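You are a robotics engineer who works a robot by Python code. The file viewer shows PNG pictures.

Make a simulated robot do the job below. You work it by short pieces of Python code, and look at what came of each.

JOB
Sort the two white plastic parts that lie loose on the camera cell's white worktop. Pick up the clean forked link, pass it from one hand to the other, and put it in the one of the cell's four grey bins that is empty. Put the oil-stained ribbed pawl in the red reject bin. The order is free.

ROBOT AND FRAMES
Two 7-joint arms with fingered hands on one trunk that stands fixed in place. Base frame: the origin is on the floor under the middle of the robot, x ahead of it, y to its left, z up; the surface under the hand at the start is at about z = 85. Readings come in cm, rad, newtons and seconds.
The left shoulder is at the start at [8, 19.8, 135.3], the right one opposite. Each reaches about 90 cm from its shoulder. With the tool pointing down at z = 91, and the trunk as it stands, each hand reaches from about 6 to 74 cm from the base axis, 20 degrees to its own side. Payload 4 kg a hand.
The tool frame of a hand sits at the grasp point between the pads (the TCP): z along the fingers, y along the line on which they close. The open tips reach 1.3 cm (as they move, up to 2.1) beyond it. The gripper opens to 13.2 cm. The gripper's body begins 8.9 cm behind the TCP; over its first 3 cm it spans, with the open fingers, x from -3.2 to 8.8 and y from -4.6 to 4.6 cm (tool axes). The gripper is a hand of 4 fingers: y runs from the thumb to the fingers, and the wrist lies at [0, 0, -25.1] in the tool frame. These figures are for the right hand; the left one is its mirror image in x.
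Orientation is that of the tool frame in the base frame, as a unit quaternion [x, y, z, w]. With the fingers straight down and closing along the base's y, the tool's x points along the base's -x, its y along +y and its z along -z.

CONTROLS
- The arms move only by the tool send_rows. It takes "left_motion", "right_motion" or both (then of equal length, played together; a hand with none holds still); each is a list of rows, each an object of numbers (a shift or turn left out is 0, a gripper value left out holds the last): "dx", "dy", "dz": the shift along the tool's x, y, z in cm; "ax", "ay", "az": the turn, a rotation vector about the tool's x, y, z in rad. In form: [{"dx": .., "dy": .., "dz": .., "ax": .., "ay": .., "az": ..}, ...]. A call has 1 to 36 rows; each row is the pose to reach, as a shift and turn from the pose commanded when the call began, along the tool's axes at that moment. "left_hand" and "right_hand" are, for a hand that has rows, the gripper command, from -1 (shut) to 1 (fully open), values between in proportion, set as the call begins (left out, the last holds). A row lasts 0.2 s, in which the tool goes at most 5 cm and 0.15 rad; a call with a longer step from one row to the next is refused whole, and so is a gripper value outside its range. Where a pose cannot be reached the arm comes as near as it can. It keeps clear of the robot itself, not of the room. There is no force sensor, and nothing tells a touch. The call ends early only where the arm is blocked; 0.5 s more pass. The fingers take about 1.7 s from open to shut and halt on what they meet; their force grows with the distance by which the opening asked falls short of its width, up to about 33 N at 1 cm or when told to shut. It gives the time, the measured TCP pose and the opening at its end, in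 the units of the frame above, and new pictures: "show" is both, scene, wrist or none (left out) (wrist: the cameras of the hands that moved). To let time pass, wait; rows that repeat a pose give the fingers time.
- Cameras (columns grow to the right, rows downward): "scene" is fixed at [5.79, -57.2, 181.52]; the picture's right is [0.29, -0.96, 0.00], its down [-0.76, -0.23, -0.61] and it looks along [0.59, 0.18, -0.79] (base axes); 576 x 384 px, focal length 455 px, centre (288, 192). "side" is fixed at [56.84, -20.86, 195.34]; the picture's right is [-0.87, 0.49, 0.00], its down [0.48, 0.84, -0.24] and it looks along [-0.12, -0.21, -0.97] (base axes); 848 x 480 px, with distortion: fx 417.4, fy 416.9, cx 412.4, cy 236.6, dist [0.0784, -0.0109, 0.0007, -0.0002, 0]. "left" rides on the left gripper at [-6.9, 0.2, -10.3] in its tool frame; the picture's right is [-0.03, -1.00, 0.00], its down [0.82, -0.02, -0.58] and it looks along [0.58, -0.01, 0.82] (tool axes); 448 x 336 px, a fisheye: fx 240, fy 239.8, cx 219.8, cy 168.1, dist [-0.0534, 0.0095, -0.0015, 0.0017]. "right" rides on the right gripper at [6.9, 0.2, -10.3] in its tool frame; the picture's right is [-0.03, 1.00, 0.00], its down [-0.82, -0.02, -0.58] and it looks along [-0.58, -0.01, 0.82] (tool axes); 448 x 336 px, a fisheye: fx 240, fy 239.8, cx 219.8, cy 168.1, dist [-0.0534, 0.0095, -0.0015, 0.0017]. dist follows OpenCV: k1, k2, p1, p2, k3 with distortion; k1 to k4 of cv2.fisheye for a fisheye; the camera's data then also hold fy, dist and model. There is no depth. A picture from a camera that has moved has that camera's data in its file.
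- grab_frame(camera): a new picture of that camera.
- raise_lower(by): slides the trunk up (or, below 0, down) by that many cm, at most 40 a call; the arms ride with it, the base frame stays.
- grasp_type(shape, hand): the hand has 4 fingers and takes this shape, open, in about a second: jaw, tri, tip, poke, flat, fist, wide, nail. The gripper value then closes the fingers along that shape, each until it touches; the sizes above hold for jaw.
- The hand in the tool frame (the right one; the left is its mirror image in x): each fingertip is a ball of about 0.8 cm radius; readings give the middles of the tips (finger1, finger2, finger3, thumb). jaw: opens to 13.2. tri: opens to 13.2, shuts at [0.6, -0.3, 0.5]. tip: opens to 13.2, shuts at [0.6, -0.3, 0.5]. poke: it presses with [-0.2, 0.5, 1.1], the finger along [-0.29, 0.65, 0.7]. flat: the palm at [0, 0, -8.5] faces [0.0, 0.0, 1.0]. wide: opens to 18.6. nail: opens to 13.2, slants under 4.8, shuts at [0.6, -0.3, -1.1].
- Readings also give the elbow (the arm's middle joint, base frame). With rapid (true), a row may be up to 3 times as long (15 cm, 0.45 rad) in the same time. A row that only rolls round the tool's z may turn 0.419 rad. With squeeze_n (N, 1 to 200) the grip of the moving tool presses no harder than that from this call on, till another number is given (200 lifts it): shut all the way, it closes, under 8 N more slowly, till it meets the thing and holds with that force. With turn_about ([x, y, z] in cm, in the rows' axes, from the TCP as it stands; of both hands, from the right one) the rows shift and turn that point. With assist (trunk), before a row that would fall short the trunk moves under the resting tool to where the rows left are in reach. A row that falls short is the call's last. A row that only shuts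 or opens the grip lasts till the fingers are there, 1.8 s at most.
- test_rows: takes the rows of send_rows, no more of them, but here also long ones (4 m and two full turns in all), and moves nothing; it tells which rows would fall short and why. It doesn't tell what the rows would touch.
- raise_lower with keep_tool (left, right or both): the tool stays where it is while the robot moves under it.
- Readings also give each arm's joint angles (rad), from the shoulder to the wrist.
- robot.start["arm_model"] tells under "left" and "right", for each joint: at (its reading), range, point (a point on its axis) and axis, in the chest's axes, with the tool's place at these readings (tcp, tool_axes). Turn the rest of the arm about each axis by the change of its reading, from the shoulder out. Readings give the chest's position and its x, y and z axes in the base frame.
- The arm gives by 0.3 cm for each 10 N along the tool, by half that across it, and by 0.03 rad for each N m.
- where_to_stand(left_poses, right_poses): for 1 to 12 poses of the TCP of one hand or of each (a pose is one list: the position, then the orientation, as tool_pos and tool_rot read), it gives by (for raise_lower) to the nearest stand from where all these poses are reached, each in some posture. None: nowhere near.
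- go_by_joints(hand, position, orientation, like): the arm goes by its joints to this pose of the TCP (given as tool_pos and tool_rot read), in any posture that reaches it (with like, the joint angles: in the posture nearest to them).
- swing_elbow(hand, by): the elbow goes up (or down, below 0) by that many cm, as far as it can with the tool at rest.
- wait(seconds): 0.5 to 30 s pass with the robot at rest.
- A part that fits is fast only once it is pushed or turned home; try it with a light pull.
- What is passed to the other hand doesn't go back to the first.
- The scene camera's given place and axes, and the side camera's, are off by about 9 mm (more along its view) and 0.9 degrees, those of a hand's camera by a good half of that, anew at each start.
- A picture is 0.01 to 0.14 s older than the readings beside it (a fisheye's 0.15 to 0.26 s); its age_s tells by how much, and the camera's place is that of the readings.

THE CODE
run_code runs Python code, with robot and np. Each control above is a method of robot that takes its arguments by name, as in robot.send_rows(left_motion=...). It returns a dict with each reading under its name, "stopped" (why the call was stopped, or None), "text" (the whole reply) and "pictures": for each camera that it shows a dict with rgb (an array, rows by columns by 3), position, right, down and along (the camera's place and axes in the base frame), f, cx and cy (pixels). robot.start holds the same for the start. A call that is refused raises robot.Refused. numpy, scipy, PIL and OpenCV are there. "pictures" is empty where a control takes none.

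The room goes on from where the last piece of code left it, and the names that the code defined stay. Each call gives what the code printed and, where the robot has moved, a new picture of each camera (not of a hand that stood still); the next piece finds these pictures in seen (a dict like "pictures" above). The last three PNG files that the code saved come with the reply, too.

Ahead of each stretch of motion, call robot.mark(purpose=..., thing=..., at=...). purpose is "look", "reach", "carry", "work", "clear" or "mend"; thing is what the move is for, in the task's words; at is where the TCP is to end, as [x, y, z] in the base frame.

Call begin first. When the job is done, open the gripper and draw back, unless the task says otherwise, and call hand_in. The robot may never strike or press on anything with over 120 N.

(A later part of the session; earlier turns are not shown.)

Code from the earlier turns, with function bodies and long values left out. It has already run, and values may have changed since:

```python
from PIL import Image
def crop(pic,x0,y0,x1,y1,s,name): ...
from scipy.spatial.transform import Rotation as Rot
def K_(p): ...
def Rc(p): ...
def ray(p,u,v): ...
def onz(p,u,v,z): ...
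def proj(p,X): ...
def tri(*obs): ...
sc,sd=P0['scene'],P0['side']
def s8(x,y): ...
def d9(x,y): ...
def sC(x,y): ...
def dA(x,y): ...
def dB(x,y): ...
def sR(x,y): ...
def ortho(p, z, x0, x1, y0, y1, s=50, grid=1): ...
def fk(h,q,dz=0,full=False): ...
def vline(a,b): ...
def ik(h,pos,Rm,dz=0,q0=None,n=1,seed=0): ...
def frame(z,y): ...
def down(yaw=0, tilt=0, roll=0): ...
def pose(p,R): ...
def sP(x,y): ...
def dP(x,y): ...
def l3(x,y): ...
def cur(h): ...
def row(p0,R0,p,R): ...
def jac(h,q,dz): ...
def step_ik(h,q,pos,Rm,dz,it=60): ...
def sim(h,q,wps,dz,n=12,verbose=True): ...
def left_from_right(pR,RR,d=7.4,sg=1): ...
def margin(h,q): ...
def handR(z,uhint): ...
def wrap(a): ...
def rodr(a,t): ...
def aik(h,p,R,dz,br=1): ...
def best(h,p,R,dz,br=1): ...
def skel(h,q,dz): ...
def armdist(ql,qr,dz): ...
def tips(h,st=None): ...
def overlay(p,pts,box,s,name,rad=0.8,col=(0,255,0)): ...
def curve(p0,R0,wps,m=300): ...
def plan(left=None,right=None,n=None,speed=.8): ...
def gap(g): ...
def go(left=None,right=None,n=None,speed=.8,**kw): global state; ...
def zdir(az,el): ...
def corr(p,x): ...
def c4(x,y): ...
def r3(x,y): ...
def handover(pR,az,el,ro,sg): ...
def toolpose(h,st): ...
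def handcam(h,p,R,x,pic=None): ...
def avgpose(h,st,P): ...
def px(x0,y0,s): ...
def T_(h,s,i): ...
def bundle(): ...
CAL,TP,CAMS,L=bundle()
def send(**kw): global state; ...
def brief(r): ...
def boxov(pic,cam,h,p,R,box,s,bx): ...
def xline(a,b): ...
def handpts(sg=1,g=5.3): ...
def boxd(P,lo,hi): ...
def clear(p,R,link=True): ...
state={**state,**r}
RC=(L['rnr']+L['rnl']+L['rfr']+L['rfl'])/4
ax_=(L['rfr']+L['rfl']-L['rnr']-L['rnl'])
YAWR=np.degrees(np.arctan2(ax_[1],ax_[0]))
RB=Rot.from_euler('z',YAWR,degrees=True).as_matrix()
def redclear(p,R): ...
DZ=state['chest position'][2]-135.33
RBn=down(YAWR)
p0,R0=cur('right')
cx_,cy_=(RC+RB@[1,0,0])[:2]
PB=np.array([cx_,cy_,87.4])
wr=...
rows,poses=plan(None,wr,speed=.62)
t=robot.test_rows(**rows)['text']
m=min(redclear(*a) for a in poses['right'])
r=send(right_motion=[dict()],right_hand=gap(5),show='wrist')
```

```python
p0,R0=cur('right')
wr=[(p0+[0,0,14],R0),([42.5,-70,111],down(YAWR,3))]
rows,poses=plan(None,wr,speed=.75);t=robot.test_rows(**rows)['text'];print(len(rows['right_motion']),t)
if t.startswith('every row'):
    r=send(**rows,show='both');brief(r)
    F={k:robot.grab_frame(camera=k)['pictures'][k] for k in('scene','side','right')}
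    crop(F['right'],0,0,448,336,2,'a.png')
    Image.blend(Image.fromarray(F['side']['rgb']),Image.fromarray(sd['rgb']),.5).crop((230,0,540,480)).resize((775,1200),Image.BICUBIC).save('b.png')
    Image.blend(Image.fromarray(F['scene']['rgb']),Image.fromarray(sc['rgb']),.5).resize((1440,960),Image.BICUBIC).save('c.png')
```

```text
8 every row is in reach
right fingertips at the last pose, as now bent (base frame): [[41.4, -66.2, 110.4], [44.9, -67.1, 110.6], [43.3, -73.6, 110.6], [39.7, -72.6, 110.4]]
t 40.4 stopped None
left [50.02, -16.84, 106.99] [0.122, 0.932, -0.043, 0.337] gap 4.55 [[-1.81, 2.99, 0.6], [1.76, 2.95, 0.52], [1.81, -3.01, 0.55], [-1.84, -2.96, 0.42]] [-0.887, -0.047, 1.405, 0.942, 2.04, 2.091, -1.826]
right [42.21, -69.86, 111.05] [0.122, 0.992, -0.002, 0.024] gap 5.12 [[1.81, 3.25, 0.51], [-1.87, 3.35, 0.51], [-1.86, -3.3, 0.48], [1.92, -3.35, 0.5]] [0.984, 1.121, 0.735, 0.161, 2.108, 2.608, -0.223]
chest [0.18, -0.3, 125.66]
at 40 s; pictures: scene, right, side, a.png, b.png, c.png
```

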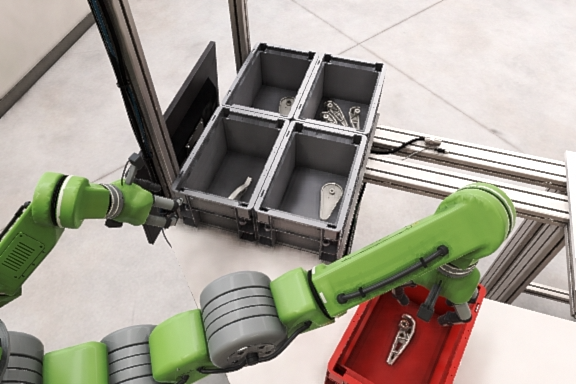

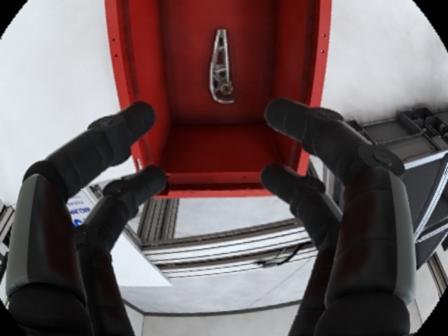

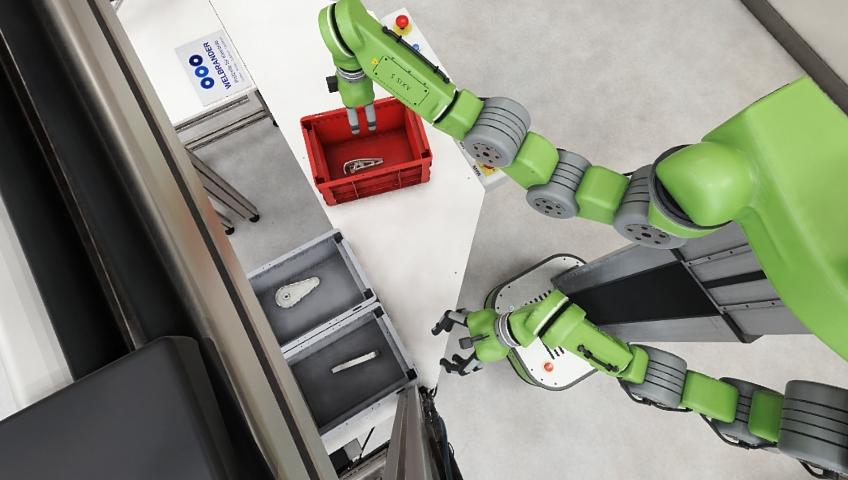

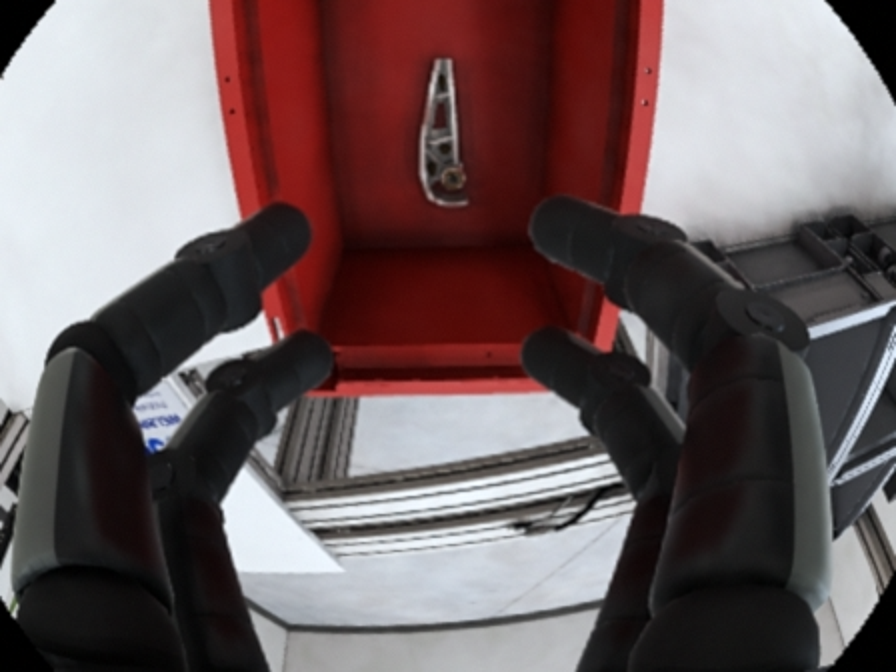

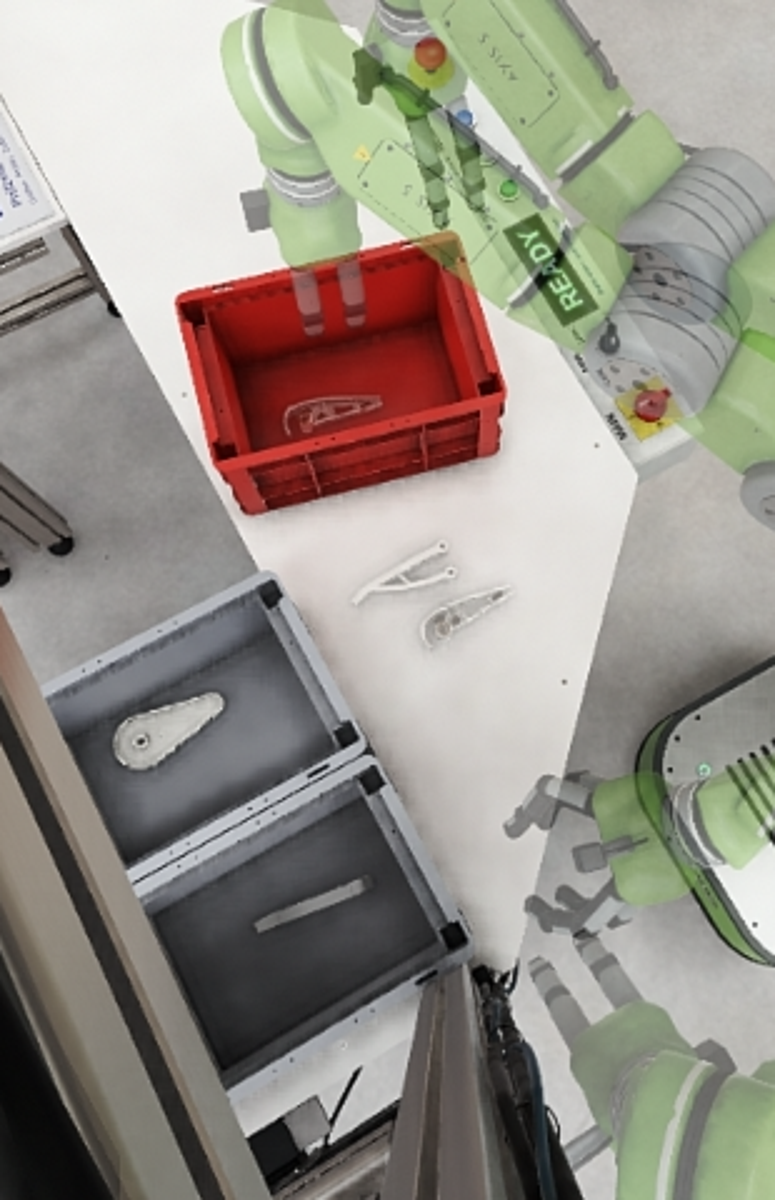

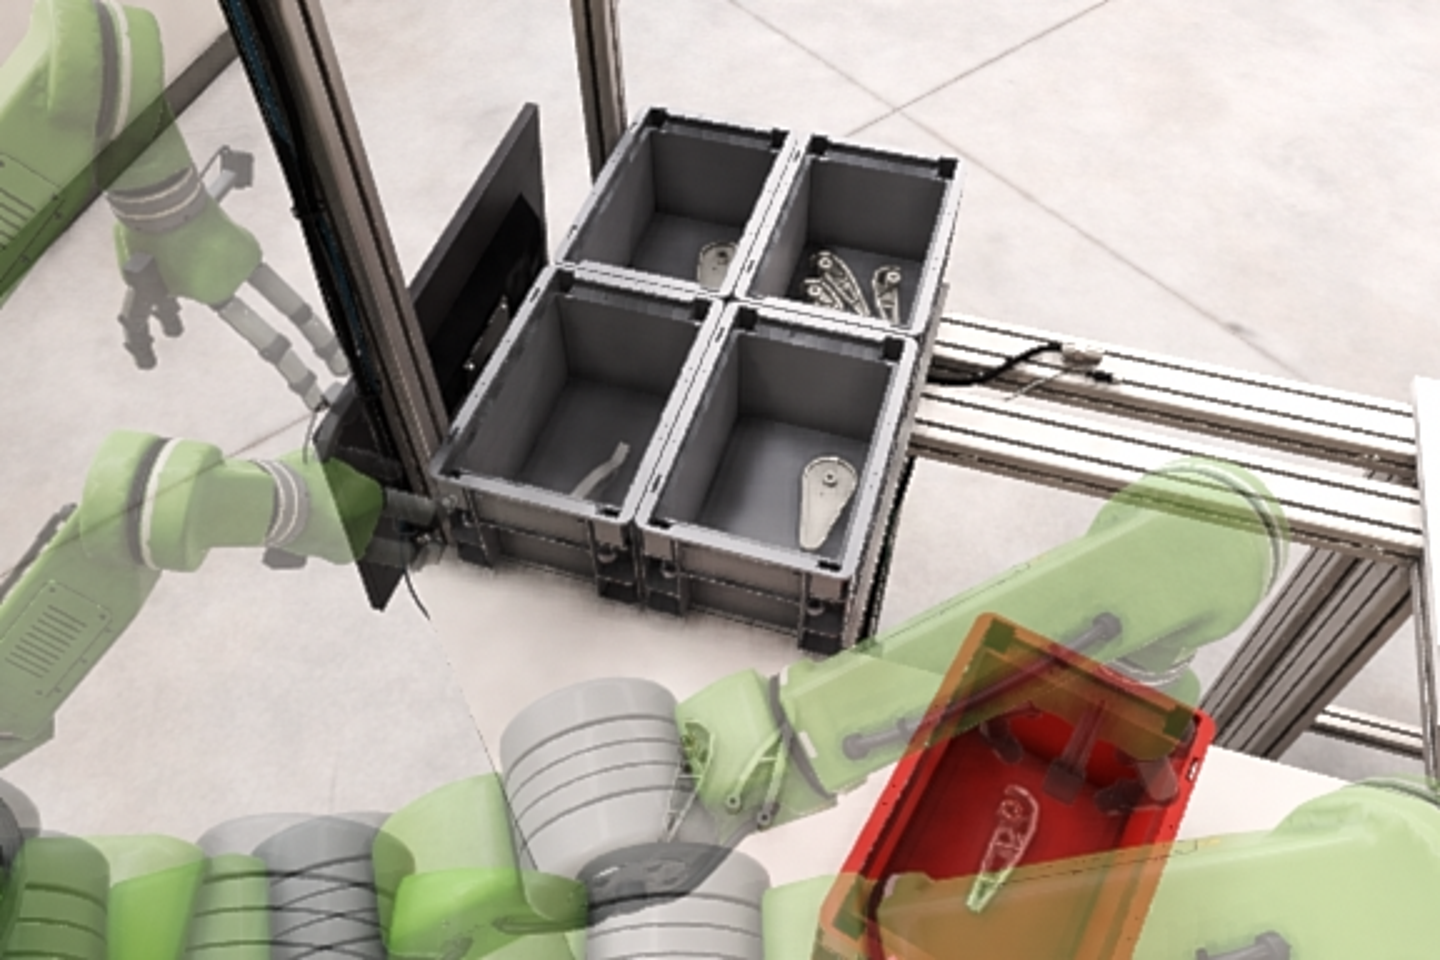

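Request:
hand_in()

```text
Handed in.
```

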